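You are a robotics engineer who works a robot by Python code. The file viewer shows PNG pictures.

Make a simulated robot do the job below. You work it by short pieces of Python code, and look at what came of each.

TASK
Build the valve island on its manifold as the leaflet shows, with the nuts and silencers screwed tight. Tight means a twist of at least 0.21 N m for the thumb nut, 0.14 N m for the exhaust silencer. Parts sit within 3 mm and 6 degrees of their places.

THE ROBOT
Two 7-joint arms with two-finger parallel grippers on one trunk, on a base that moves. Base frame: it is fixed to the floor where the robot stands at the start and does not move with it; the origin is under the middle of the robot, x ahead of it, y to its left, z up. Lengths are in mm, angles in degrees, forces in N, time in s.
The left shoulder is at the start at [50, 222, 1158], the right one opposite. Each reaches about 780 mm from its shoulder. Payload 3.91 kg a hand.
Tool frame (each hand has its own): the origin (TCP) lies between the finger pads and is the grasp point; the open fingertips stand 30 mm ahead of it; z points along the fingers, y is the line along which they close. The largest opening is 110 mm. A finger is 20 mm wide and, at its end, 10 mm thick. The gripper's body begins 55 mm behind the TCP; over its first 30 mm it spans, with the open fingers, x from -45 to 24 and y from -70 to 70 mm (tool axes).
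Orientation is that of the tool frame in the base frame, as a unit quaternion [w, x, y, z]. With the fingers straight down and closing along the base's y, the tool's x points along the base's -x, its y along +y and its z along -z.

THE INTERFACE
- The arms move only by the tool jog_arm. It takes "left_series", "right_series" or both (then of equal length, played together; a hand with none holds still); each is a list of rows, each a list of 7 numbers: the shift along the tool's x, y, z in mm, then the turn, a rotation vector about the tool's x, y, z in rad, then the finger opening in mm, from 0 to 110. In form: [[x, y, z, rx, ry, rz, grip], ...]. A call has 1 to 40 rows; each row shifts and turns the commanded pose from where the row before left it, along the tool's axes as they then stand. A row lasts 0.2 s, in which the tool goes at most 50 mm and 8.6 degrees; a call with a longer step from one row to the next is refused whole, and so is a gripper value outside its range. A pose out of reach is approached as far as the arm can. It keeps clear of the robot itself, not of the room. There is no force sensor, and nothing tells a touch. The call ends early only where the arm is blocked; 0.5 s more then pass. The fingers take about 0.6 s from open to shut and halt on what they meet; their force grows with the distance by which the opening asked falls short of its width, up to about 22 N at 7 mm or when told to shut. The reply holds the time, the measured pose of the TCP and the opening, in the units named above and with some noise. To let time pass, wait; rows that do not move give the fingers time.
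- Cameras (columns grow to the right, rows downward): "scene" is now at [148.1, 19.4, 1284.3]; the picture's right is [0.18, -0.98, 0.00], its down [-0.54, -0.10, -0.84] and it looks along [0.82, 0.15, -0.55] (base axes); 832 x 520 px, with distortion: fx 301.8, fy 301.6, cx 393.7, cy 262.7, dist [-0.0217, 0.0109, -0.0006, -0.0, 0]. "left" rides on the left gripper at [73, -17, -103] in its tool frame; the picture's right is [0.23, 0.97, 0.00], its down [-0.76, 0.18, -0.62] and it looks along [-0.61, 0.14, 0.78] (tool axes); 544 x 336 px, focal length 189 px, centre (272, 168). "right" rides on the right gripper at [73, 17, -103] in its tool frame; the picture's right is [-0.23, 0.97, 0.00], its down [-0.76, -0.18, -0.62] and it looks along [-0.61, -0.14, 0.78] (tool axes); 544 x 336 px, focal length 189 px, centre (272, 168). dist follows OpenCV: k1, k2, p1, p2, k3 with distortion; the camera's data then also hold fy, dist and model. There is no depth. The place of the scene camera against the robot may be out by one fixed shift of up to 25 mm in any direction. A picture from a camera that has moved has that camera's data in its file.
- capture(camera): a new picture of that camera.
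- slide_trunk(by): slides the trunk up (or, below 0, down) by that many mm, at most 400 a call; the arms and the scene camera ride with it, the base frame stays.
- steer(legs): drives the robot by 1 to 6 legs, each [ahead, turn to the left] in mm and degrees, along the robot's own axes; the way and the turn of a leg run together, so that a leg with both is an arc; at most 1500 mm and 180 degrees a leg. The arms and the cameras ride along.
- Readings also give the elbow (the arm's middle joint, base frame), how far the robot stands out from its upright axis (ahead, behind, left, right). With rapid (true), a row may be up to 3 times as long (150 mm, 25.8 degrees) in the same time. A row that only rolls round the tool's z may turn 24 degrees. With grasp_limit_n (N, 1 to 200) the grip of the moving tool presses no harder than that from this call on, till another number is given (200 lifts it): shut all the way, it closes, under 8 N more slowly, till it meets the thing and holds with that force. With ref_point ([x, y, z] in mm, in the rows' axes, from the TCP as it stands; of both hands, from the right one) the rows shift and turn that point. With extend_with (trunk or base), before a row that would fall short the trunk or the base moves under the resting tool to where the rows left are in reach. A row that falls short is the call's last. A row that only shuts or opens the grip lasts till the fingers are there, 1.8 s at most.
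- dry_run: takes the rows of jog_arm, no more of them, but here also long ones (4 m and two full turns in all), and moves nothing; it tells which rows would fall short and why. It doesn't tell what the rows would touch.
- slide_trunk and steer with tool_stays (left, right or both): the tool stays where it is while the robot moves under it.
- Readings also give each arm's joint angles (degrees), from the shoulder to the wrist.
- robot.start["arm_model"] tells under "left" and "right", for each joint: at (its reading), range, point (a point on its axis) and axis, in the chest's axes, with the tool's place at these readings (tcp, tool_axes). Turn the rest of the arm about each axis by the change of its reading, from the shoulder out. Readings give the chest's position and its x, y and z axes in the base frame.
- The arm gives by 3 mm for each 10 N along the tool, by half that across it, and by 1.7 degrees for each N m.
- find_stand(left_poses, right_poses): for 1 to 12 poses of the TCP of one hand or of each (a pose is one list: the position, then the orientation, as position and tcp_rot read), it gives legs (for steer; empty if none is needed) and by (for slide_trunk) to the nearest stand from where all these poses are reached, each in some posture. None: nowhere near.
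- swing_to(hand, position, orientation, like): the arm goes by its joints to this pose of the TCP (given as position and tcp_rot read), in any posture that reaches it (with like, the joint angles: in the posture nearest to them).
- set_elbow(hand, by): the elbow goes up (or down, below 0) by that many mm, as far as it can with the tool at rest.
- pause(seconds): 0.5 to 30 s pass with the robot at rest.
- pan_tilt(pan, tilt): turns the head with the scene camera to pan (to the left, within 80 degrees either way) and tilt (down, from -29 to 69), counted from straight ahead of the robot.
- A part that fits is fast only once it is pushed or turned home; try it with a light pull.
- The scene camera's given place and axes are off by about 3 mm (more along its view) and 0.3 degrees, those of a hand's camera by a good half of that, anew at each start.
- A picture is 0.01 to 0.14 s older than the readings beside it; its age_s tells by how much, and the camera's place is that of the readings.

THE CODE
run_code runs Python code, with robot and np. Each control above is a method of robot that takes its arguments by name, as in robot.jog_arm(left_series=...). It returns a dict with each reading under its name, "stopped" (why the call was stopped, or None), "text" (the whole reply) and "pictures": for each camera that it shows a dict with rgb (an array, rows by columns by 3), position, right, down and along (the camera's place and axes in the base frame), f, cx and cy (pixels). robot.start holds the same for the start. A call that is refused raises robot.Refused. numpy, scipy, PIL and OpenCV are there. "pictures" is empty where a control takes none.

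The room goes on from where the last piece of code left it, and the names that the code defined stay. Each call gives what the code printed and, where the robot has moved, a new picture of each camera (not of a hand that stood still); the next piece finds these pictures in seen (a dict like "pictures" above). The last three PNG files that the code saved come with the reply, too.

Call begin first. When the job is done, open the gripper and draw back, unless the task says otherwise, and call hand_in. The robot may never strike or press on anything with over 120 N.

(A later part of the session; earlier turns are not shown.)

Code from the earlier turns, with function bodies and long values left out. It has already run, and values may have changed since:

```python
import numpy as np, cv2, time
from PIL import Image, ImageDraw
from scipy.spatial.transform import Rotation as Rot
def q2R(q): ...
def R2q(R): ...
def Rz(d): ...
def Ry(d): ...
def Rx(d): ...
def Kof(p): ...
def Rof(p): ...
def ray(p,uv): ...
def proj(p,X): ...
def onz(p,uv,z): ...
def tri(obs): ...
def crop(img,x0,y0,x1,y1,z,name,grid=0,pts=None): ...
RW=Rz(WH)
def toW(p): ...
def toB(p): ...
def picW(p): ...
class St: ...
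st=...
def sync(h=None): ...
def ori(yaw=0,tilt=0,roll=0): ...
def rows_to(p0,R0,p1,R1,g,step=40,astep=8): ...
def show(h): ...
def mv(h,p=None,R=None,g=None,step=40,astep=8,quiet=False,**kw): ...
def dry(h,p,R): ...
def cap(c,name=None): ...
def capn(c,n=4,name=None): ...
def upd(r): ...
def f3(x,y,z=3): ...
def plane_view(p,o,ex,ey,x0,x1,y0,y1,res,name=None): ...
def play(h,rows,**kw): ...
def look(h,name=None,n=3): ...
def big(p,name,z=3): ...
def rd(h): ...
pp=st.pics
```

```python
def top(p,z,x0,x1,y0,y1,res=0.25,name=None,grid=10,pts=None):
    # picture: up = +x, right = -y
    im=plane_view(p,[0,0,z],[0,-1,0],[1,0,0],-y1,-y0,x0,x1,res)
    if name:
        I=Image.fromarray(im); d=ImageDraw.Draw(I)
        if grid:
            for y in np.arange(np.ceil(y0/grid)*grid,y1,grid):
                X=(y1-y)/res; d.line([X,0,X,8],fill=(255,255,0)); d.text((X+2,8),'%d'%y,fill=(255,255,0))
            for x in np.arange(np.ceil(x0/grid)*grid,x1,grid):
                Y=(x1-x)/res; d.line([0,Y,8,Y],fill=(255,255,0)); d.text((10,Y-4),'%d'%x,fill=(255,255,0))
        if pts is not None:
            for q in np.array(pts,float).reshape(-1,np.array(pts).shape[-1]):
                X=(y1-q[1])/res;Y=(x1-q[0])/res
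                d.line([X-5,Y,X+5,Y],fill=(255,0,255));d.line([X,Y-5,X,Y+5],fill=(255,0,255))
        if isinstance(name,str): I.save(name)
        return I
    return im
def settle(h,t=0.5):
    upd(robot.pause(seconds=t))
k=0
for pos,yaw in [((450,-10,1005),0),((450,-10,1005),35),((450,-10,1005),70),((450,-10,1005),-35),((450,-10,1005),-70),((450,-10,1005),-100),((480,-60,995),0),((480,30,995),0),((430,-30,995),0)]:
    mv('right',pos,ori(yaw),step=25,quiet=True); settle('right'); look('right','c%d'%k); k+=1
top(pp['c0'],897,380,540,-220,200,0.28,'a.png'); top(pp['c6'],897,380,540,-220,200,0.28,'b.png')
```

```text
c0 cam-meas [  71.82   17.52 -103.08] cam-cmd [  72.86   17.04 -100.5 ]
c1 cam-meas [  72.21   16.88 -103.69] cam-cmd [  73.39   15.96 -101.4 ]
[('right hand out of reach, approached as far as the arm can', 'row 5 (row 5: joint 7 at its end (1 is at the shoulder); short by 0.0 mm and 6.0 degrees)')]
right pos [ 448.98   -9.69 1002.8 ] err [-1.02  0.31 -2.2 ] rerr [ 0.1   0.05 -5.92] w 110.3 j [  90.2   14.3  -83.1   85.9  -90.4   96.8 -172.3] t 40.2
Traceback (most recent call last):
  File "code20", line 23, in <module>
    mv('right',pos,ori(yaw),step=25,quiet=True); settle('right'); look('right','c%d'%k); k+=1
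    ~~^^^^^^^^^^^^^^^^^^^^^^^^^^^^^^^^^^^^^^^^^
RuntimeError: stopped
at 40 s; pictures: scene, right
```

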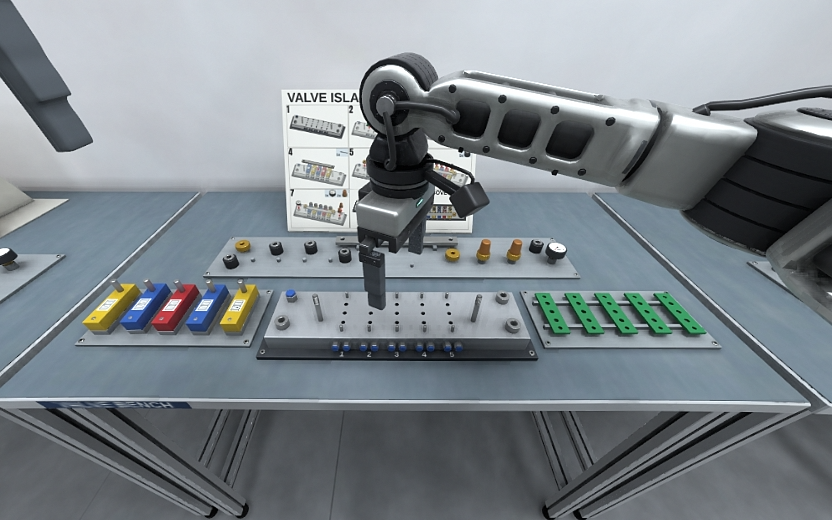

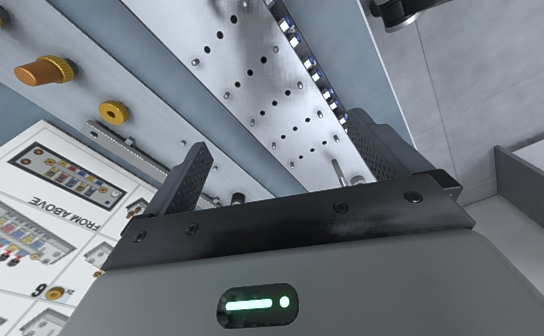

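```python
settle('right'); look('right','c2'); k=3
for pos,yaw in [((450,-10,1005),-35),((450,-10,1005),-70),((450,-10,1005),-110),((450,-10,1005),-150),((450,-10,1005),-185),((450,-10,1005),-90),((480,-60,995),0),((480,30,995),0),((430,-30,995),0)]:
    mv('right',pos,ori(yaw),step=25,quiet=True); settle('right'); look('right','c%d'%k); k+=1
top(pp['c0'],897,380,540,-220,200,0.28,'a.png'); top(pp['c9'],897,380,540,-220,200,0.28,'b.png');top(pp['c7'],897,380,540,-220,200,0.28,'c.png')
```

```text
c2 cam-meas [  70.98   16.63 -103.97] cam-cmd [  70.96   16.53 -104.07]
c3 cam-meas [  72.14   16.28 -101.17] cam-cmd [  72.75   17.26 -102.4 ]
c4 cam-meas [  71.29   16.78 -104.56] cam-cmd [  72.83   18.49 -104.7 ]
c5 cam-meas [  71.75   17.44 -102.3 ] cam-cmd [  75.01   17.34 -102.3 ]
c6 cam-meas [  73.08   17.68 -101.41] cam-cmd [  72.8    17.22 -103.5 ]
c7 cam-meas [  73.79   16.08 -101.57] cam-cmd [  73.27   16.7  -103.7 ]
c8 cam-meas [  71.78   19.04 -101.96] cam-cmd [  72.26   18.79 -103.9 ]
c9 cam-meas [  69.67   19.34 -102.38] cam-cmd [  70.84   18.56 -103.6 ]
c10 cam-meas [  72.8    18.   -102.41] cam-cmd [  71.96   17.58 -103.3 ]
c11 cam-meas [  70.32   16.81 -103.45] cam-cmd [  70.49   17.02 -103.5 ]
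at 62 s; pictures: scene, right, a.png, b.png, c.png
```

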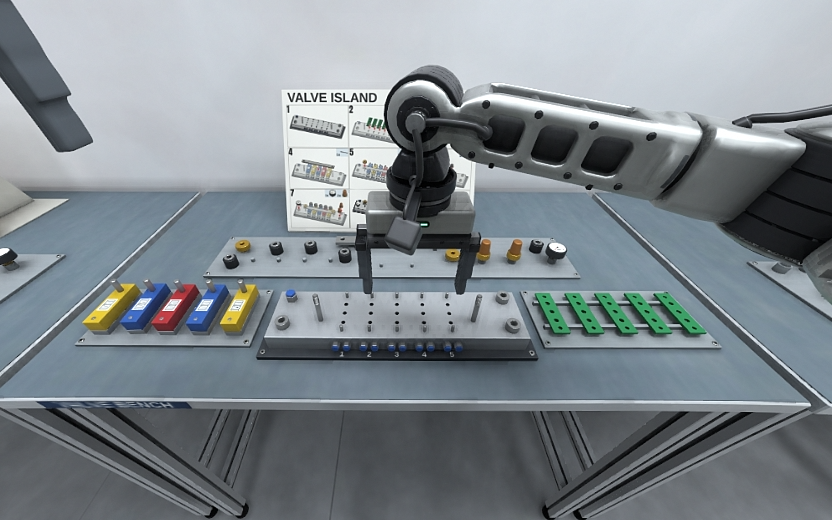

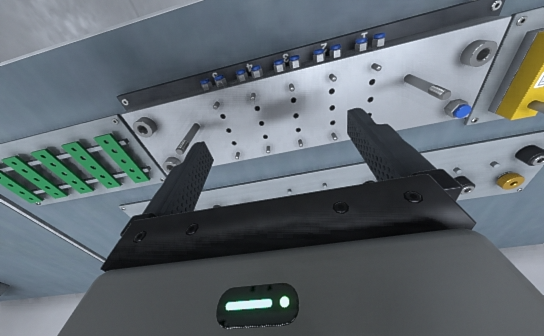

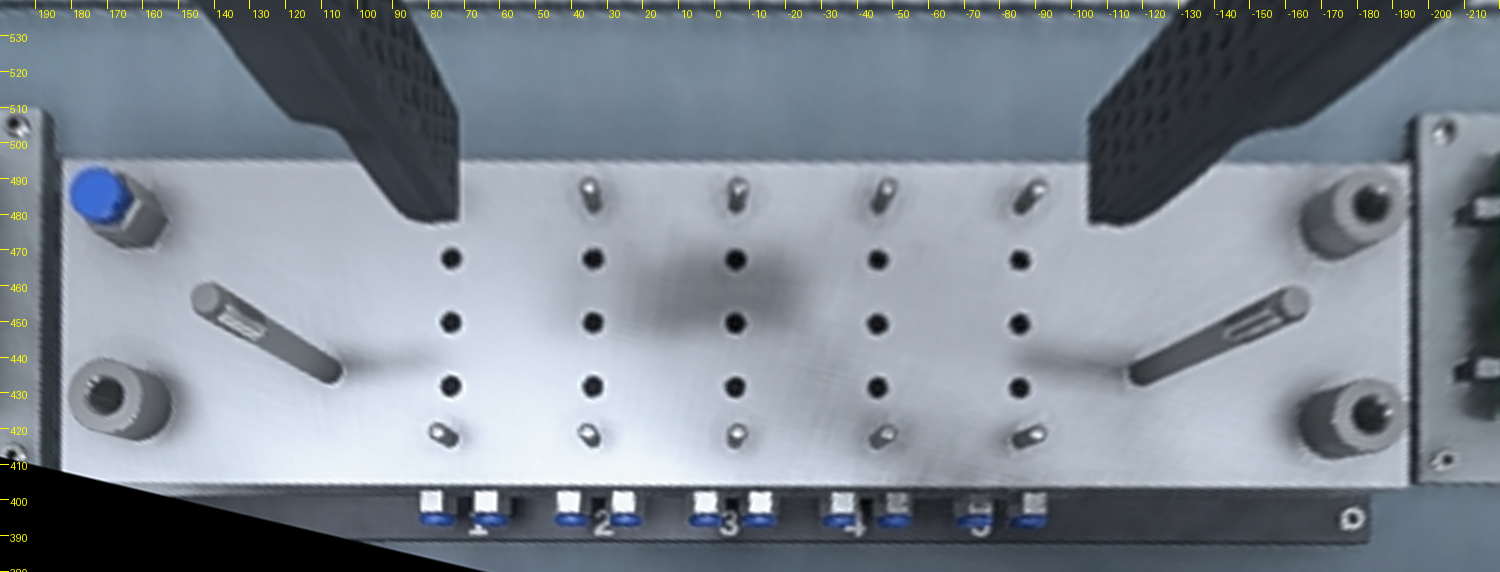

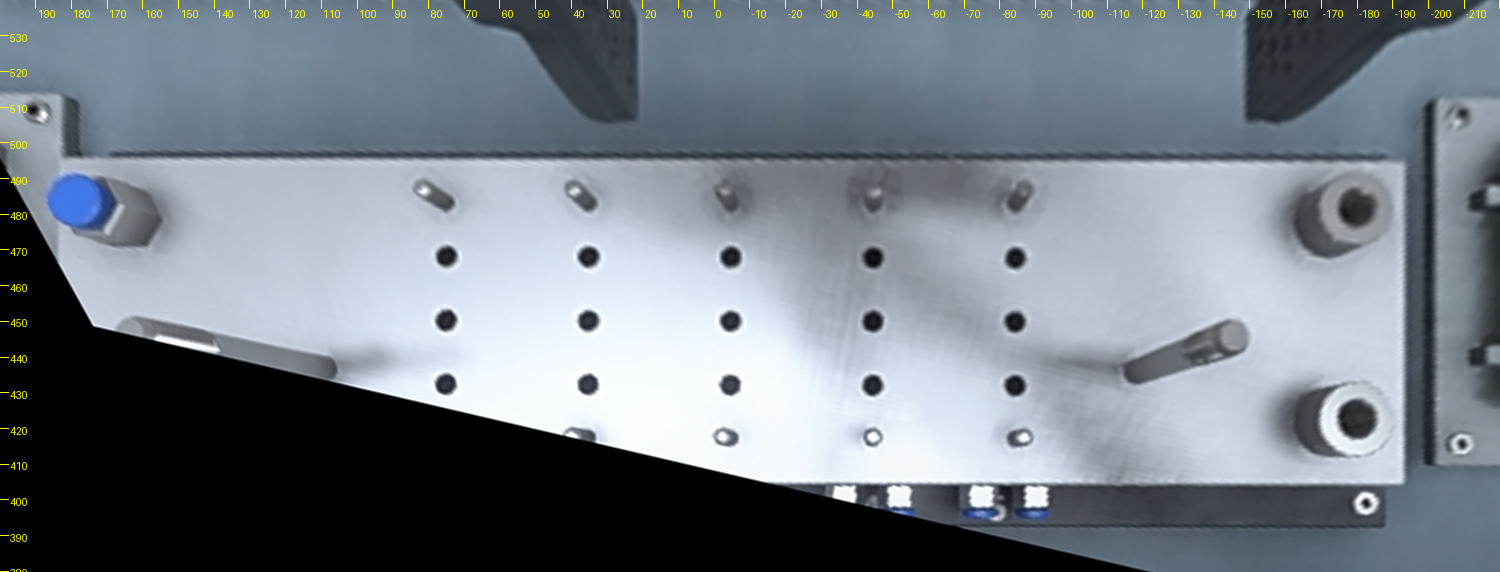

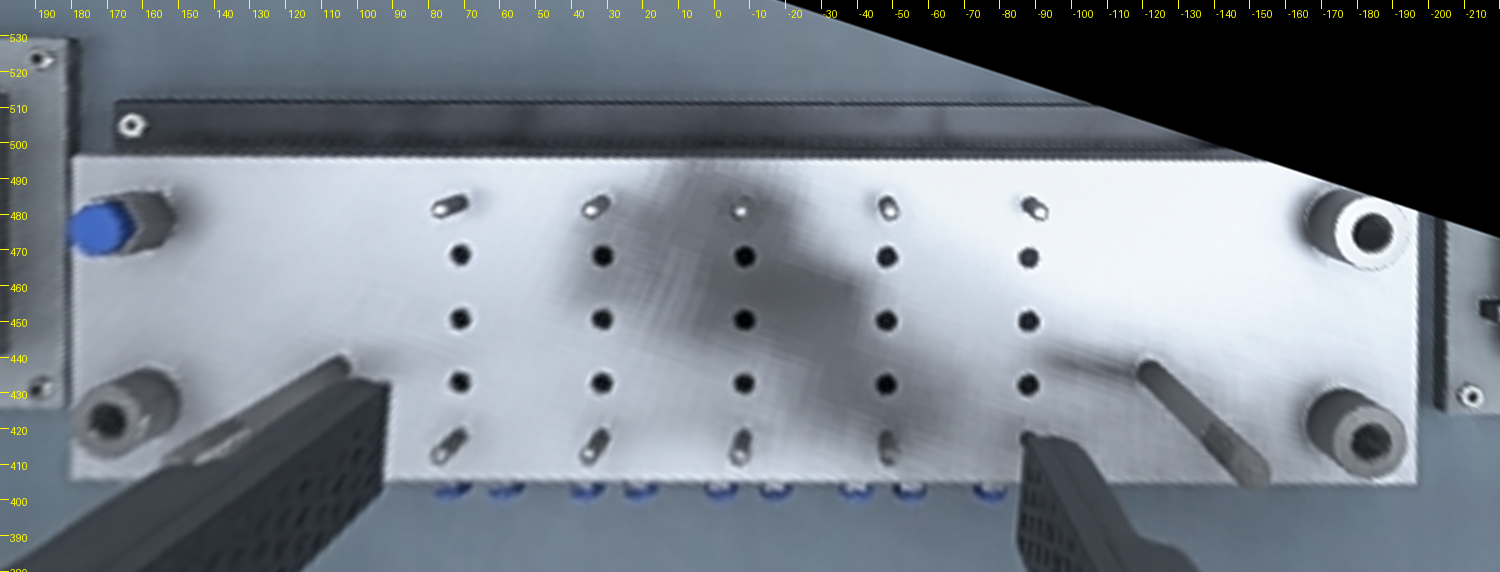

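```python
lib3=r'''
from scipy.optimize import least_squares
from scipy import ndimage as ndi
def sample(p,P3):
    uv=proj(p,P3.reshape(-1,3)).reshape(P3.shape[:-1]+(2,)).astype(np.float32)
    ok=(uv[...,0].min()>0.5)&(uv[...,1].min()>0.5)&(uv[...,0].max()<p['rgb'].shape[1]-1.5)&(uv[...,1].max()<p['rgb'].shape[0]-1.5)
    return cv2.remap(p['rgb'].astype(np.float32),uv[...,0],uv[...,1],cv2.INTER_LINEAR),ok
def spot(p,X,r=3.0,search=5.0,res=0.2,chan=None,minc=35):
    # dark disc of radius r near X on a level plane; returns the pixel of its centre
    X=np.array(X,float); Rr=r+search+2
    g=np.arange(-Rr,Rr+1e-6,res); A,B=np.meshgrid(g,g,indexing='ij')
    im,ok=sample(p,np.stack([X[0]+A,X[1]+B,np.full_like(A,X[2])],-1))
    if not ok: return None
    v=im.mean(-1) if chan is None else chan(im)
    gk=np.arange(-r-2,r+2+1e-6,res); a,b=np.meshgrid(gk,gk,indexing='ij'); d=np.hypot(a,b)
    kin=(d<r*0.85)*1.; kout=((d>r*1.15)&(d<r+2))*1.
    k=(kout/kout.sum()-kin/kin.sum()).astype(np.float32)
    s=cv2.matchTemplate(v.astype(np.float32),k,cv2.TM_CCORR)
    i,j=np.unravel_index(s.argmax(),s.shape)
    if s[i,j]<minc or i in(0,s.shape[0]-1) or j in(0,s.shape[1]-1): return None
    c=np.array([g[i+len(gk)//2],g[j+len(gk)//2]])
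    # edge points on rays, then circle fit
    th=np.linspace(0,2*np.pi,36,endpoint=False); rr=np.arange(0,r+2,0.05)
    for it in range(2):
        pa=c[0]+np.cos(th)[:,None]*rr; pb=c[1]+np.sin(th)[:,None]*rr
        prof=ndi.map_coordinates(v,[(pa+Rr)/res,(pb+Rr)/res],order=1,mode='nearest')
        lo=prof[:,rr<r*0.5].mean(); hi=prof[:,rr>r+1.2].mean(1)
        if (hi-lo).min()<minc*0.6: return None
        e=np.array([rr[np.argmax((prof[n]>(lo+hi[n])/2)&(rr>r*0.4))] for n in range(len(th))])
        M=np.c_[np.cos(th),np.sin(th),np.ones(len(th))]; sol=np.linalg.lstsq(M,e,rcond=None)[0]
        c=c+sol[:2]; rms=np.std(M@sol-e)
    if rms>0.3 or abs(sol[2]-r)>0.9: return None
    return proj(p,[X[0]+c[0],X[1]+c[1],X[2]])
def withpose(p,C,Rc):
    q=dict(p); q['position']=np.array(C); q['right'],q['down'],q['along']=Rc; return q
def pnp(p,Xs,uvs,sp=3.,sr=0.5,spx=0.15):
    Xs=np.array(Xs);uvs=np.array(uvs);R0=Rof(p);R0=Rot.from_matrix(R0).as_matrix();C0=np.array(p['position'])
    def mk(x): return withpose(p,C0+x[:3],R0@Rot.from_rotvec(np.radians(x[3:])).as_matrix().T)
    def f(x): return np.r_[((np.atleast_2d(proj(mk(x),Xs))-uvs)/spx).ravel(),x[:3]/sp,x[3:]/sr]
    s=least_squares(f,np.zeros(6),loss='soft_l1'); q=mk(s.x)
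    q['rms']=float(np.sqrt(np.mean((np.atleast_2d(proj(q,Xs))-uvs)**2))); q['n']=len(Xs); q['dx']=s.x
    return q
'''
open('lib3.py','w').write(lib3); exec(lib3)
MC=np.array([450,-6.5,897.]); MYAW=-0.2
def M(x,y,z=0): return MC+Rz(MYAW)@np.array([x,y,z],float)
grid=[(x,y) for y in(80,40,0,-40,-80) for x in(-18,0,18)]
views=['m1','m2']+['c%d'%i for i in range(12)]
obs={}
for v in views:
    o=[(g,spot(pp[v],M(*g))) for g in grid]; o=[a for a in o if a[1] is not None]; obs[v]=o
    q=pnp(pp[v],[M(*g) for g,u in o],[u for g,u in o])
    print(v,len(o),round(q['rms'],3),q['dx'])
```

```text
m1 15 0.029 [ 0.56  0.07  3.46  0.06 -0.22 -0.15]
m2 14 0.036 [-0.89  0.1   0.62 -0.1  -0.21 -0.02]
c0 15 0.035 [-0.36 -0.56  0.83 -0.02 -0.12  0.  ]
c1 15 0.046 [ 0.7  -0.18  0.25  0.08 -0.13  0.04]
c2 14 0.033 [ 1.16 -0.19  0.35  0.15  0.    0.04]
c3 14 0.029 [-0.83  0.27  1.5  -0.01 -0.11 -0.03]
c4 12 0.042 [-1.87  0.53 -0.02 -0.05 -0.18  0.1 ]
c5 14 0.033 [-1.26  1.18  2.35 -0.16  0.16  0.04]
c6 15 0.045 [-0.13  2.91  1.63 -0.08  0.05 -0.01]
c7 15 0.04 [ 0.77  1.91  0.94 -0.02  0.21  0.08]
c8 12 0.049 [-2.35  1.94  1.29 -0.13 -0.02  0.07]
c9 14 0.034 [-1.12 -2.14  0.8  -0.01 -0.2  -0.04]
c10 15 0.033 [ 0.05 -0.29  1.08 -0.06 -0.07 -0.06]
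c11 14 0.037 [-1.02 -0.79  0.66  0.05 -0.15 -0.02]
at 62 s; pictures: none, as the robot has not moved
```

```python
def calib(h,views,obs,fixM=None):
    p0=robot.start['pictures'][h]; Rt=q2R(robot.start[h+'_tcp_rot'])
    Rm0=Rot.from_matrix(np.mean([Rof(pp[v])@pp[v]['R'] for v in views],0)).as_matrix()   # rows: cam axes in tool
    tm0=np.mean([pp[v]['R'].T@(pp[v]['position']-pp[v]['tcp']) for v in views],0)
    def un(x):
        tm=tm0+x[:3]; Rm=Rm0@Rot.from_rotvec(np.radians(x[3:6])).as_matrix()
        mc=MC+x[6:9]; my=MYAW+x[9]
        return tm,Rm,mc,my
    def pose(x,i,v):
        d=x[10+6*i:16+6*i]
        return pp[v]['tcp']+d[:3], Rot.from_rotvec(np.radians(d[3:])).as_matrix()@pp[v]['R']
    def f(x):
        tm,Rm,mc,my=un(x); res=[x[:3]/1.5,x[3:6]/0.3]
        if fixM: res.append(x[6:10]/np.array([.01,.01,.01,.001]))
        for i,v in enumerate(views):
            t,R=pose(x,i,v); q=withpose(pp[v],t+R@tm,Rm@R.T)
            X=np.array([mc+Rz(my)@np.array([*g,0.]) for g,u in obs[v]])
            res.append(((proj(q,X)-np.array([u for g,u in obs[v]]))/0.05).ravel())
            d=x[10+6*i:16+6*i]; res+= [d[:3]/0.7,d[3:]/0.1]
        return np.concatenate(res)
    s=least_squares(f,np.zeros(10+6*len(views)))
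    tm,Rm,mc,my=un(s.x); print('tm0',tm0,'tm',tm,'dR',s.x[3:6],'mc',mc,'yaw',my,'cost',s.cost)
    for i,v in enumerate(views):
        t,R=pose(s.x,i,v); c,Rc=pp[v]['cmd']
        print(v,'true-meas',s.x[10+6*i:16+6*i],'true-cmd',t-c,np.degrees(Rot.from_matrix(R@Rc.T).as_rotvec()))
    return tm,Rm,mc,my
tm,Rm,mc,my=calib('right',views,obs)
```

```text
tm0 [  71.83   17.36 -102.54] tm [  72.69   15.93 -102.51] dR [ 0.05  0.21 -0.35] mc [449.44  -7.73 895.94] yaw -0.5627500952975758 cost 141.84674801912846
m1 true-meas [ 0.1   0.8   1.81  0.   -0.1  -0.07] true-cmd [-1.32  0.79 -1.39] [ 0.2  -0.36 -0.28]
m2 true-meas [-0.93  0.23 -1.31 -0.13 -0.01  0.05] true-cmd [-1.43  1.99 -1.81] [ 0.05 -0.39 -0.27]
c0 true-meas [-0.59  0.54  0.05  0.12  0.05 -0.03] true-cmd [-0.85 -0.11 -1.95] [ 0.16 -0.42 -0.23]
c1 true-meas [-0.3   0.18  0.39  0.1   0.02 -0.04] true-cmd [-0.4  -0.63 -1.51] [ 0.47 -0.15 -0.09]
c2 true-meas [ 0.91  0.36  0.75 -0.02 -0.03 -0.12] true-cmd [1.01 0.33 0.85] [-0.02 -0.03 -0.12]
c3 true-meas [-0.31 -0.59 -0.88 -0.01 -0.04  0.08] true-cmd [0.23 0.7  0.52] [ 0.1  -0.34  0.03]
c4 true-meas [-1.19 -1.39  0.72 -0.02 -0.03  0.06] true-cmd [0.93 0.98 0.72] [ 0.16 -0.51  0.19]
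c5 true-meas [-0.48 -1.11  0.8   0.12  0.02 -0.01] true-cmd [1.17 1.41 0.9 ] [-0.13 -0.23  0.15]
c6 true-meas [ 0.85  0.26 -0.67  0.06 -0.05  0.01] true-cmd [1.2  0.57 0.83] [ 0.11 -0.5   0.04]
c7 true-meas [ 1.04  0.16 -0.94 -0.02  0.06 -0.06] true-cmd [1.39 0.15 0.66] [ 0.34 -0.48  0.  ]
c8 true-meas [ 0.41  0.14 -0.62  0.05 -0.07  0.05] true-cmd [0.72 0.67 1.18] [ 0.09 -0.32  0.13]
c9 true-meas [ 0.69  0.13 -0.38 -0.04 -0.06 -0.05] true-cmd [ 0.24 -0.11  1.22] [ 0.25 -0.45 -0.03]
c10 true-meas [-0.79  0.66 -0.21 -0.02  0.07 -0.07] true-cmd [0.76 0.78 1.09] [ 0.27 -0.32 -0.04]
c11 true-meas [ 0.57 -0.37  0.5  -0.02 -0.06  0.17] true-cmd [0.85 0.14 0.8 ] [ 0.29 -0.34 -0.04]
at 62 s; pictures: none, as the robot has not moved
```

```python
big(pp['c7'],'a.png',2); big(pp['c4'],'b.png',2)
def Wpose(p,R): return [*map(float,toB(p)),*R2q(RW@R)]
print(robot.find_stand(right_poses=[Wpose([660,-290,905],ori()),Wpose([665,0,905],ori(-90)),Wpose([430,70,930],ori()),Wpose([468,-465,905],ori())],left_poses=[Wpose([660,290,905],ori()),Wpose([450,-90,930],ori()),Wpose([460,470,930],ori())])['text'])
```

```text
legs: [[225.0, 0.0]]
by: -200.0
at 62 s; pictures: scene, a.png, b.png
```

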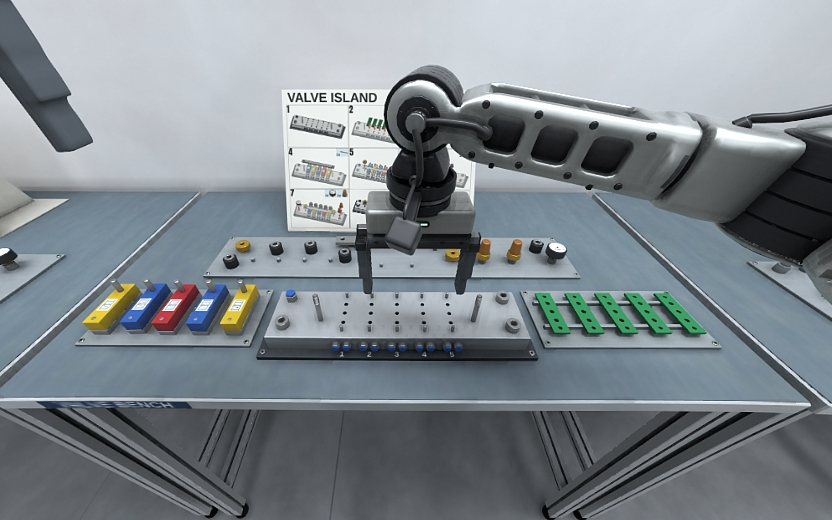

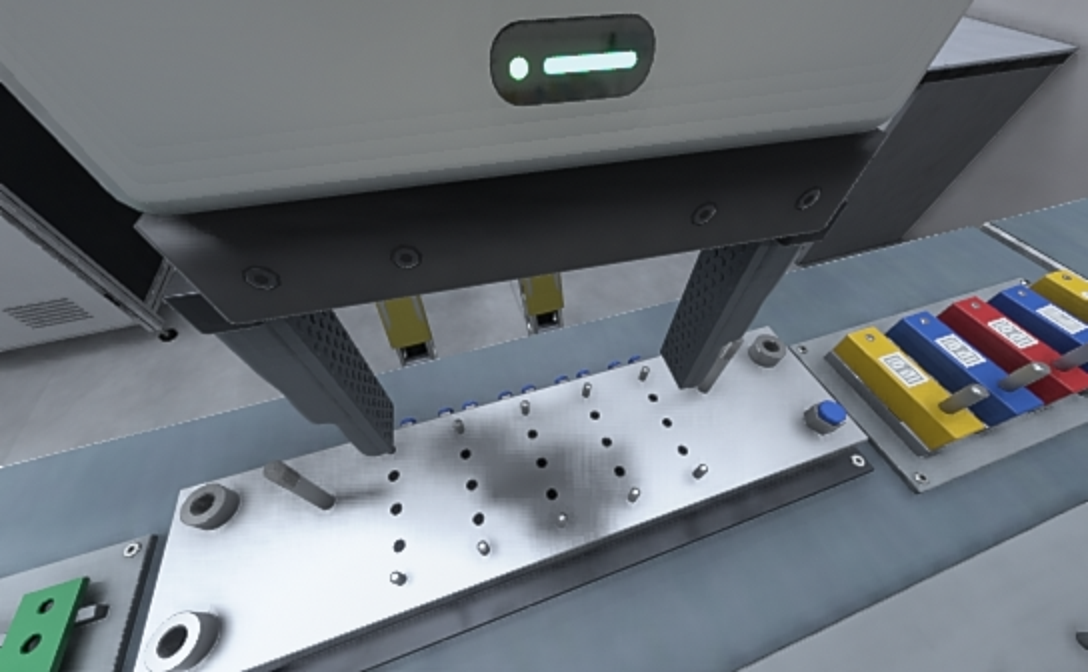

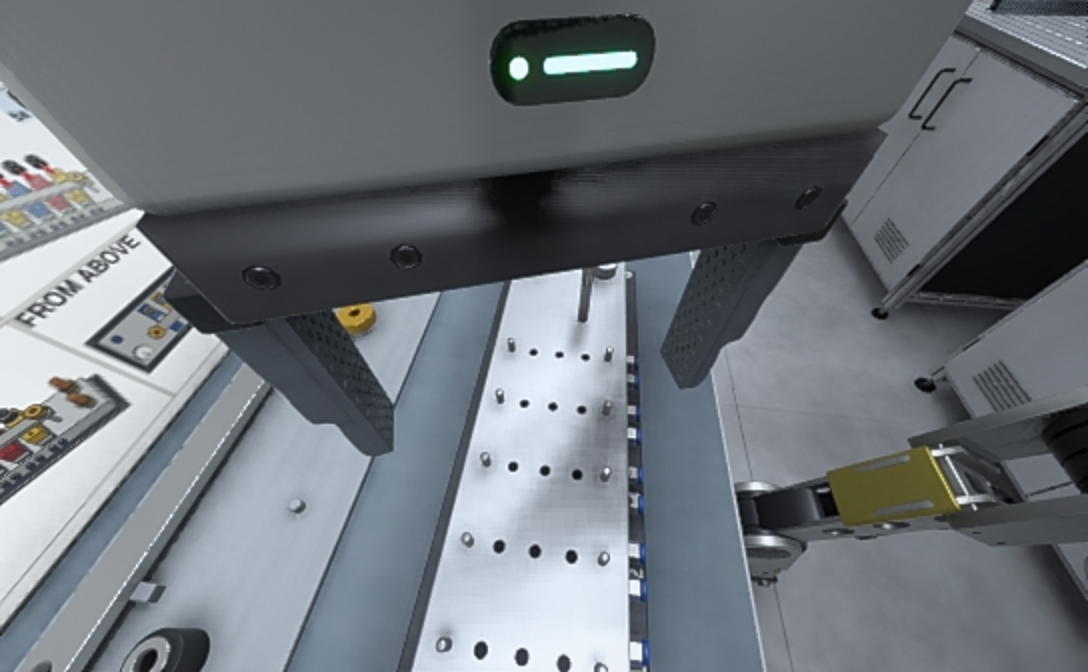

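```python
MC=mc.copy(); MYAW=my
MOUNT={'right':(tm.copy(),Rm.copy())}
def toolcam(p,h=None):
    h=h or p['h']; t,Rm=MOUNT[h]; return withpose(p,t,Rm)     # picture posed in the tool frame
def posed(p,t,R):
    tm,Rm=MOUNT[p['h']]; q=withpose(p,t+R@tm,Rm@R.T); q['T']=(np.array(t),R); return q
def toolof(q):
    tm,Rm=MOUNT[q['h']]; R=Rof(q).T@Rm; return np.array(q['position'])-R@tm,R
def locM(p,verbose=True,z=0):
    q=posed(p,p['tcp'],p['R'])
    o=[(g,spot(q,M(*g,z))) for g in grid]; o=[a for a in o if a[1] is not None]
    q=pnp(q,[M(*g,z) for g,u in o],[u for g,u in o],sp=1.5,sr=0.2,spx=0.06); q['T']=toolof(q)
    if verbose: print('loc n',q['n'],'rms %.3f'%q['rms'],'true',q['T'][0],'-cmd',q['T'][0]-p['cmd'][0],np.degrees(Rot.from_matrix(q['T'][1]@p['cmd'][1].T).as_rotvec()))
    return q
q=locM(pp['c11']); st.cmd['right']=(q['T'][0].copy(),q['T'][1].copy())
mv('right',[468,-258,1000],ori(),step=30)
mv('right',[468,-258,960],ori(),step=20); settle('right'); a=look('right','g1a')
mv('right',g=38); settle('right'); b=look('right','g1b')
def tips(w): return [(x,s*(w/2+d),30) for s in(-1,1) for x in(-10,10) for d in(0,10)]
crop(a,160,80,400,220,6,'a.png',20,proj(toolcam(a),tips(a['w'])))
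crop(b,200,50,360,220,6,'b.png',20,proj(toolcam(b),tips(b['w'])))
top(posed(a,*a['cmd']),878,415,525,-480,-230,0.17,'c.png')
```

```text
loc n 14 rms 0.035 true [430.87 -29.89 995.79] -cmd [0.87 0.11 0.79] [ 0.31 -0.33 -0.03]
right pos [ 469.65 -257.78  999.6 ] err [ 1.65  0.22 -0.4 ] rerr [0.03 0.23 0.02] w 110.3 j [  88.    51.6  -81.2   95.3  -90.5   97.3 -136.4] t 63.6
right pos [ 468.5  -259.83  961.3 ] err [ 0.5  -1.83  1.3 ] rerr [-0.1   0.13  0.02] w 110.3 j [  83.8   51.8  -82.9   95.6  -93.6   92.8 -136.4] t 64.3
g1a cam-meas [  70.98   19.81 -103.07] cam-cmd [  70.36   18.47 -105.  ]
right pos [ 468.5  -259.51  961.4 ] err [ 0.5  -1.51  1.4 ] rerr [-0.1   0.13  0.02] w 38.1 j [  83.8   51.8  -82.9   95.7  -93.6   92.7 -136.4] t 65.8
g1b cam-meas [  71.08   19.84 -103.07] cam-cmd [  70.36   18.47 -104.7 ]
at 66 s; pictures: scene, right, a.png, b.png, c.png
```

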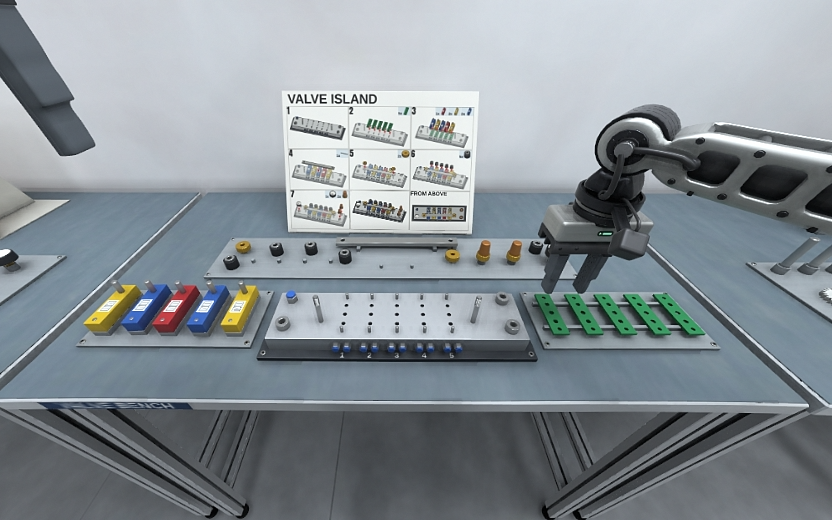

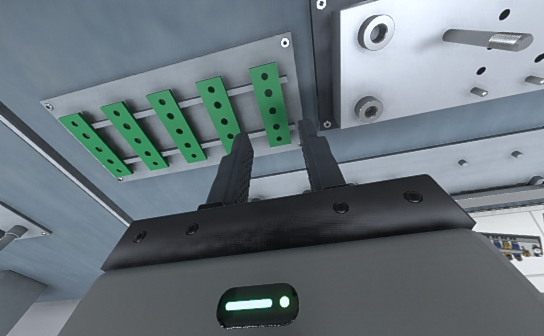

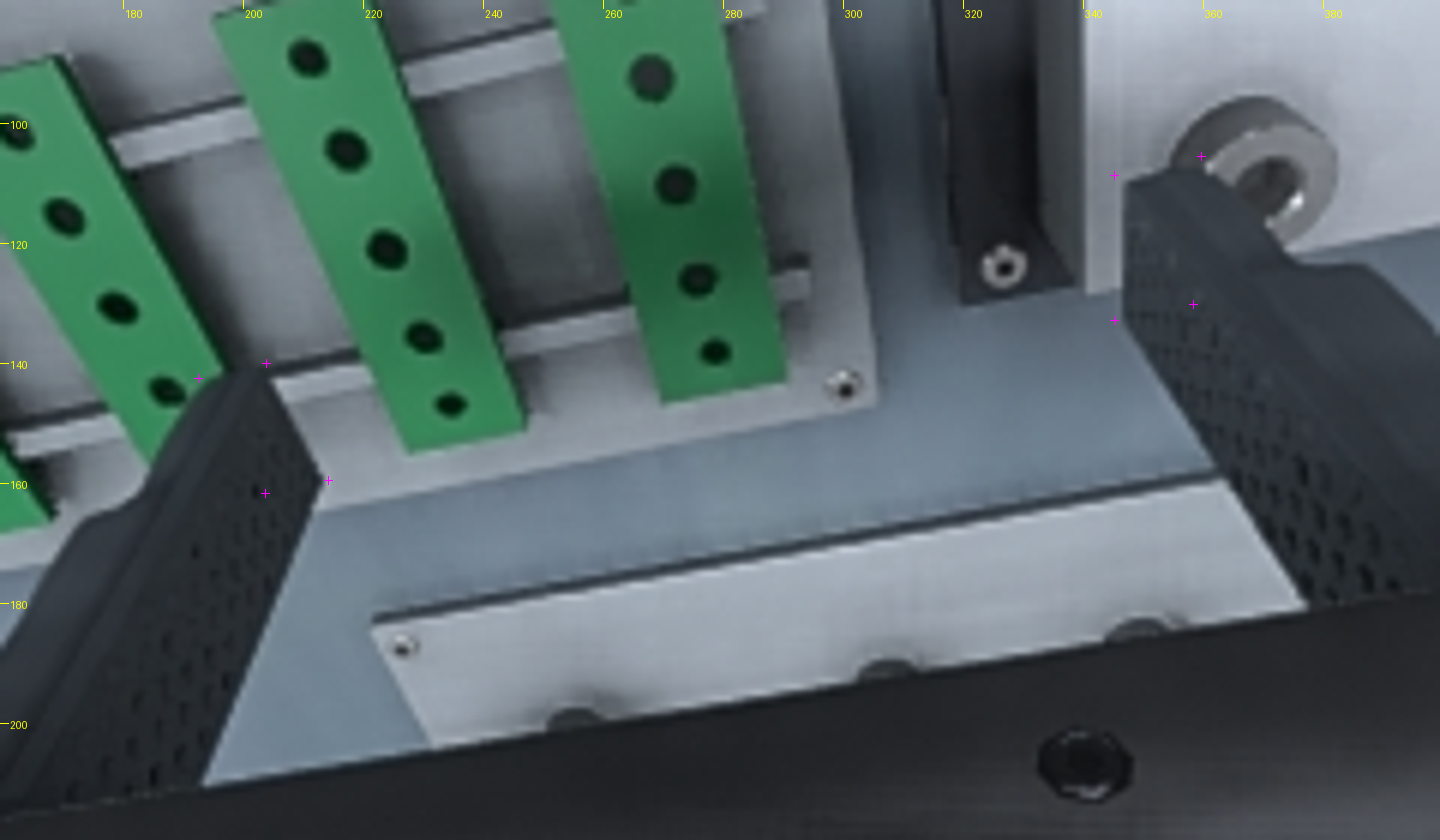

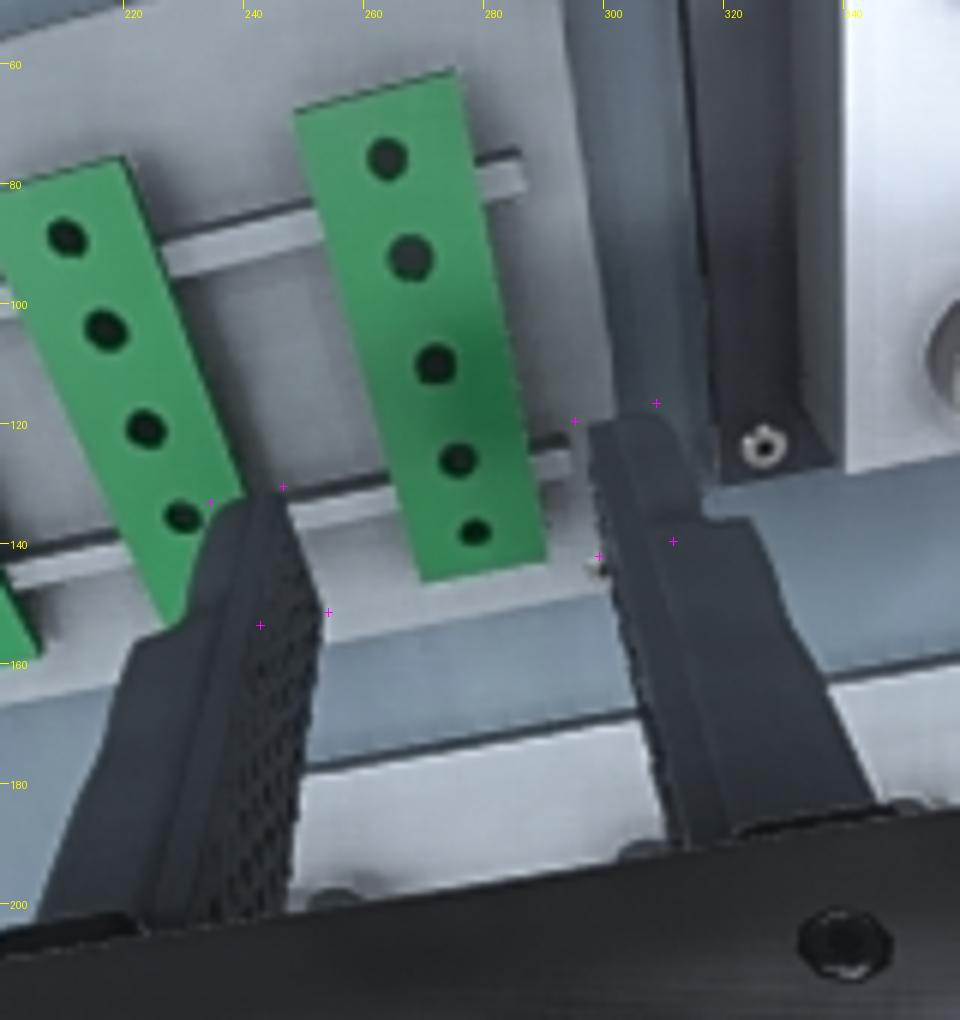

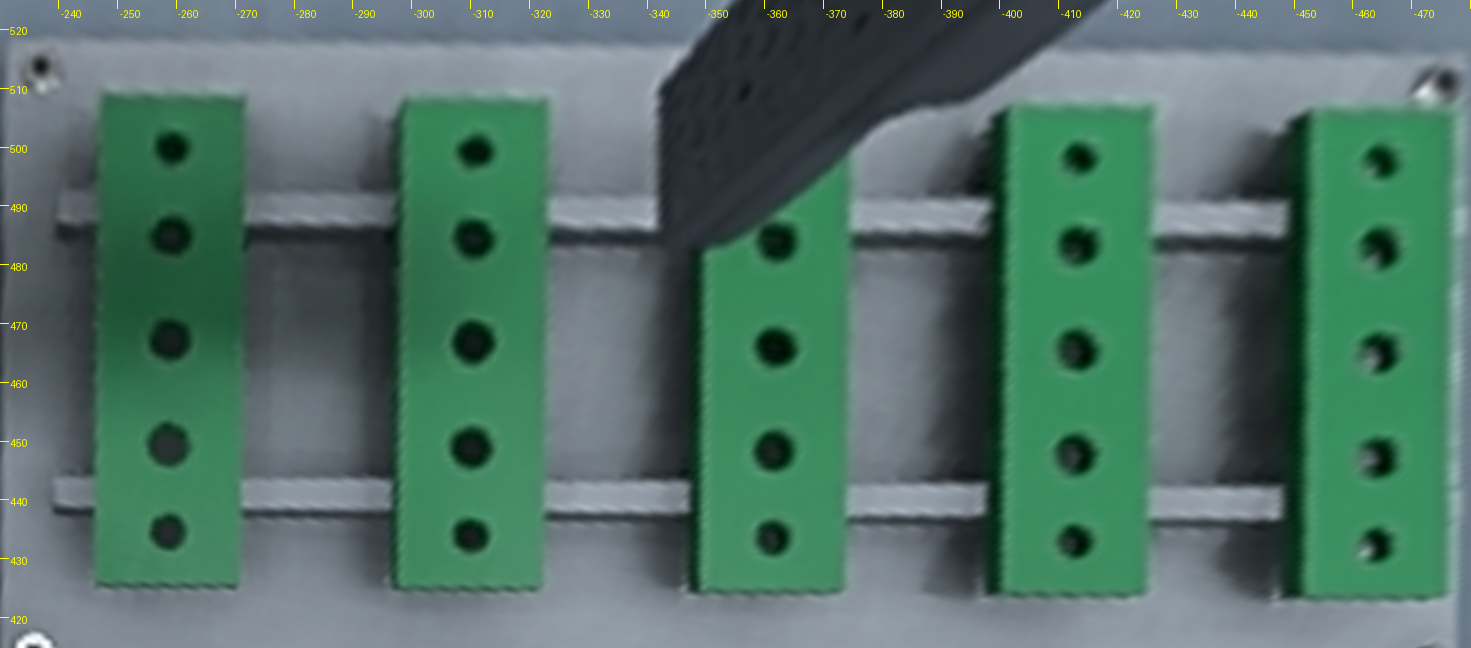

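```python
GH=[-33,-18,0,18,33]; GR=[3.0,3.5,3.5,3.5,3.0]
green=lambda im: im[...,1]-0.5*(im[...,0]+im[...,2])*0.6
def fitG(q,c,yaw=0,tilt=False,zs=2.0,search=4,verbose=True):
    c=np.array(c,float); x=np.r_[c,yaw,0.]
    def pts(x,hs): 
        R=Rz(x[3])@Ry(x[4]); return np.array([x[:3]+R@np.array([h,0,0.]) for h in hs])
    for it in range(2):
        o=[(h,spot(q,X,r=r,search=search if it==0 else 2,chan=green,minc=18)) for h,r,X in zip(GH,GR,pts(x,GH))]
        o=[a for a in o if a[1] is not None]
        if len(o)<2: print('few holes',len(o)); return None
        hs=[a[0] for a in o]; uv=np.array([a[1] for a in o])
        f=lambda x: np.r_[((proj(q,pts(x,hs))-uv)/0.07).ravel(),(x[2]-c[2])/zs,x[4]/(2 if tilt else 0.001)]
        x=least_squares(f,x).x
    if verbose: print('gasket',hs,x,'rms %.3f'%np.sqrt(np.mean((proj(q,pts(x,hs))-uv)**2)))
    return x
qa=posed(b,*b['cmd'])
G=[fitG(qa,[467-0.6*i,-259-51.5*i,877.5]) for i in range(5)]
g=G[0]
mv('right',[g[0],g[1],918],ori(g[3]),step=15); settle('right'); a=look('right','tmp')
g=fitG(posed(a,*a['cmd']),g[:3],g[3])
crop(a,200,20,360,220,5,'a.png',20)
```

```text
gasket [-33, -18, 0, 18, 33] [ 467.87 -259.05  876.2    -0.67   -0.  ] rms 0.028
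gasket [-33, -18, 0, 18] [ 467.38 -311.3   875.87   -0.86    0.  ] rms 0.075
gasket [-33, -18, 0, 18, 33] [ 466.83 -363.3   875.94   -0.76   -0.  ] rms 0.057
gasket [-33, -18, 0, 18, 33] [ 466.28 -415.32  875.86   -0.75   -0.  ] rms 0.025
gasket [-33, -18, 0, 18, 33] [ 465.85 -467.58  875.76   -0.7     0.  ] rms 0.045
right pos [ 468.25 -259.96  919.1 ] err [ 0.39 -0.91  1.1 ] rerr [-0.11  0.02  0.11] w 38.1 j [  79.4   51.7  -84.5   95.   -96.8   87.7 -136.4] t 67.3
tmp cam-meas [  71.22   16.84 -103.21] cam-cmd [  70.85   15.9  -104.4 ]
gasket [-33, -18, 0, 18, 33] [ 467.68 -258.57  876.96   -0.65   -0.  ] rms 0.077
at 68 s; pictures: scene, right, a.png
```

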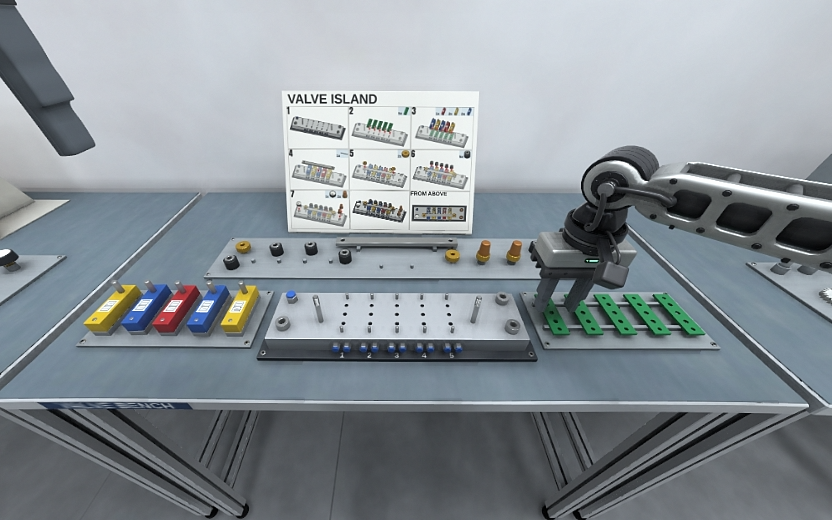

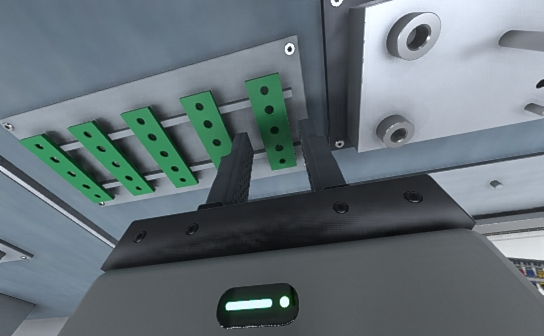

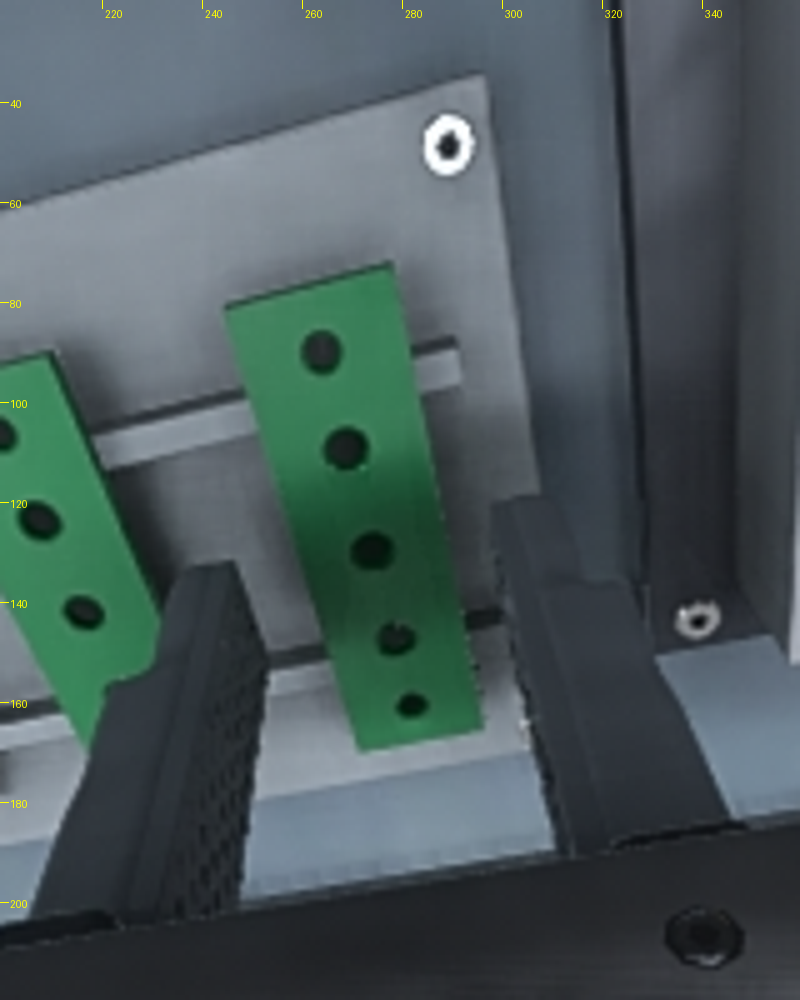

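```python
def grip(h,g,lim=None):
    st.grip[h]=g; kw={} if lim is None else dict(grasp_limit_n=lim)
    r,ok=play(h,[[0,0,0,0,0,0,float(g)]],**kw); print(' grip',h,g,'->',st.w[h]); return r
mv('right',[g[0],g[1],901],ori(g[3]),step=8); settle('right')
grip('right',0,15); settle('right'); show('right')
a=look('right','tmp'); g2=fitG(posed(a,*a['cmd']),g[:3],g[3],tilt=True)
mv('right',st.cmd['right'][0]+[0,0,25],step=8); settle('right')
a=look('right','tmp'); g3=fitG(posed(a,*a['cmd']),g[:3]+[0,0,25],g[3],tilt=True)
crop(a,200,40,360,220,5,'a.png',20)
```

```text
right pos [ 467.86 -259.53  901.3 ] err [ 0.18 -0.97  0.3 ] rerr [-0.1   0.13  0.09] w 38.1 j [  77.6   51.2  -85.2   94.3  -98.1   85.7 -136.4] t 68.9
 grip right 0 -> 24.1
right pos [ 467.8  -259.41  901.3 ] err [ 0.12 -0.84  0.3 ] rerr [-0.11  0.02  0.09] w 24.0 j [  77.6   51.3  -85.2   94.3  -98.1   85.7 -136.4] t 70.6
tmp cam-meas [  71.76   17.1  -102.91] cam-cmd [  71.64   16.36 -103.2 ]
gasket [-33, -18, 18, 33] [ 468.01 -258.4   876.33   -0.99   -1.13] rms 0.081
right pos [ 467.02 -258.86  926.2 ] err [-0.66 -0.29  0.2 ] rerr [-0.11  0.02  0.09] w 24.0 j [  79.9   51.7  -83.9   95.2  -96.4   88.8 -136.1] t 71.7
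tmp cam-meas [  70.93   17.8  -102.72] cam-cmd [  71.49   17.56 -102.6 ]
gasket [-33, -18] [ 467.87 -258.07  901.17   -0.4     0.31] rms 0.004
at 72 s; pictures: scene, right, a.png
```

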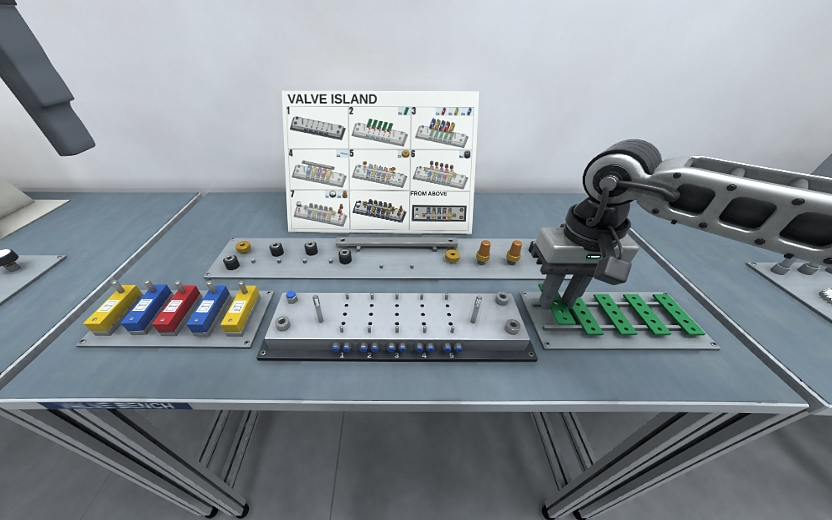

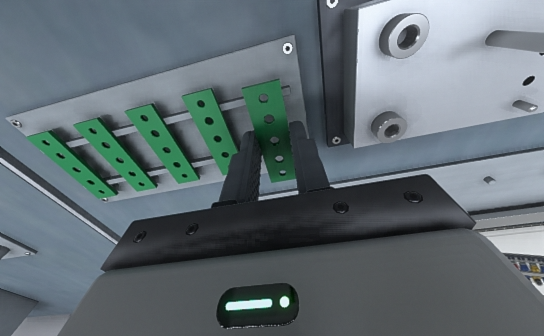

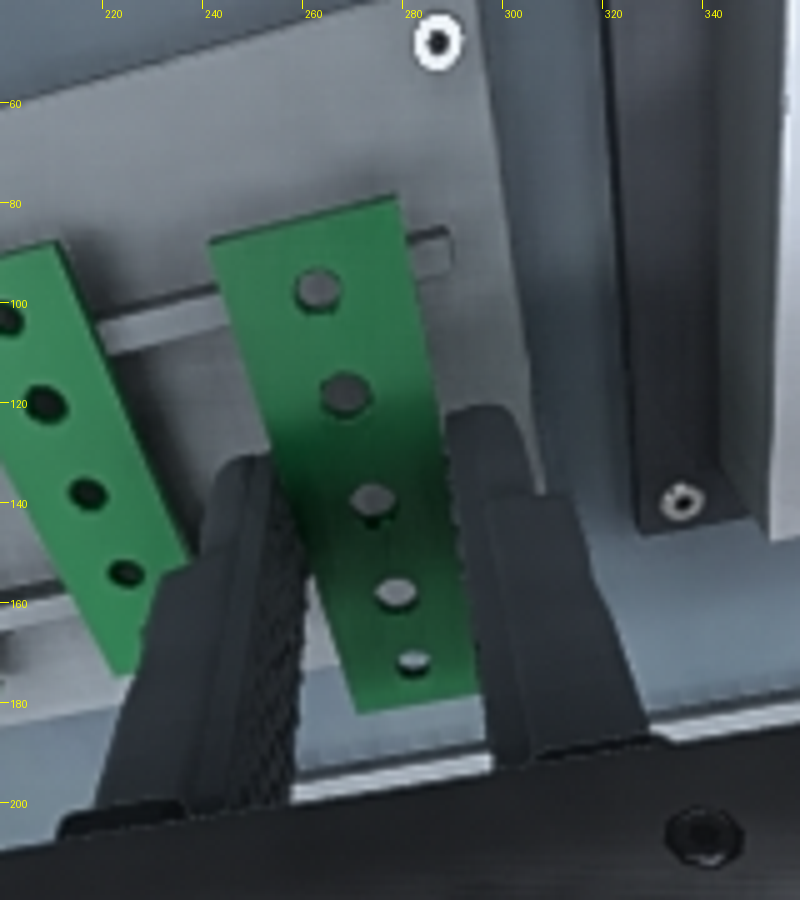

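```python
STY=[80,40,0,-40,-80]
def inhand(a,g):  # pose of the part in the tool frame, from a fit in the commanded frame
    c,Rc=a['cmd']; return Rc.T@(g[:3]-c), Rc.T@Rz(g[3])
def rebase(q):
    st.cmd[q['h']]=(q['T'][0].copy(),q['T'][1].copy())
off=np.array([-0.3,0.25,24.7]); dyaw=-0.1
mv('right',st.cmd['right'][0]*[1,1,0]+[0,0,1000],step=25,quiet=True)
T=M(0,STY[0]); Rt=ori(MYAW-dyaw)
mv('right',[T[0],T[1],1000],Rt,step=35,quiet=True)
mv('right',T+[0,0,22]-Rt@off,Rt,step=20); settle('right')
a=look('right','tmp'); q=locM(a)
t,R=q['T']; gg=fitG(q,t+R@off,MYAW,tilt=True)
print('in hand',R.T@(gg[:3]-t),'target',T)
crop(a,120,20,380,220,5,'a.png',20,proj(q,[t+R@(off+[h,0,0]) for h in GH]))
```

```text
right pos [450.54  72.02 941.3 ] err [ 0.62  0.01 -1.34] rerr [-0.11  0.02 -0.1 ] w 24.0 j [  85.4   -0.9  -88.1   71.4  -95.    90.5 -107.2] t 76.6
tmp cam-meas [  72.98   17.56 -104.11] cam-cmd [  72.4    17.94 -103.16]
loc n 11 rms 0.027 true [450.39  72.13 942.36] -cmd [ 0.46  0.12 -0.29] [-0.04  0.15 -0.01]
gasket [-33, -18] [450.06  72.12 919.36  -1.69  -0.59] rms 0.009
in hand [ 0.28 -0.   23.  ] target [450.23  72.26 895.94]
at 77 s; pictures: scene, right, a.png
```

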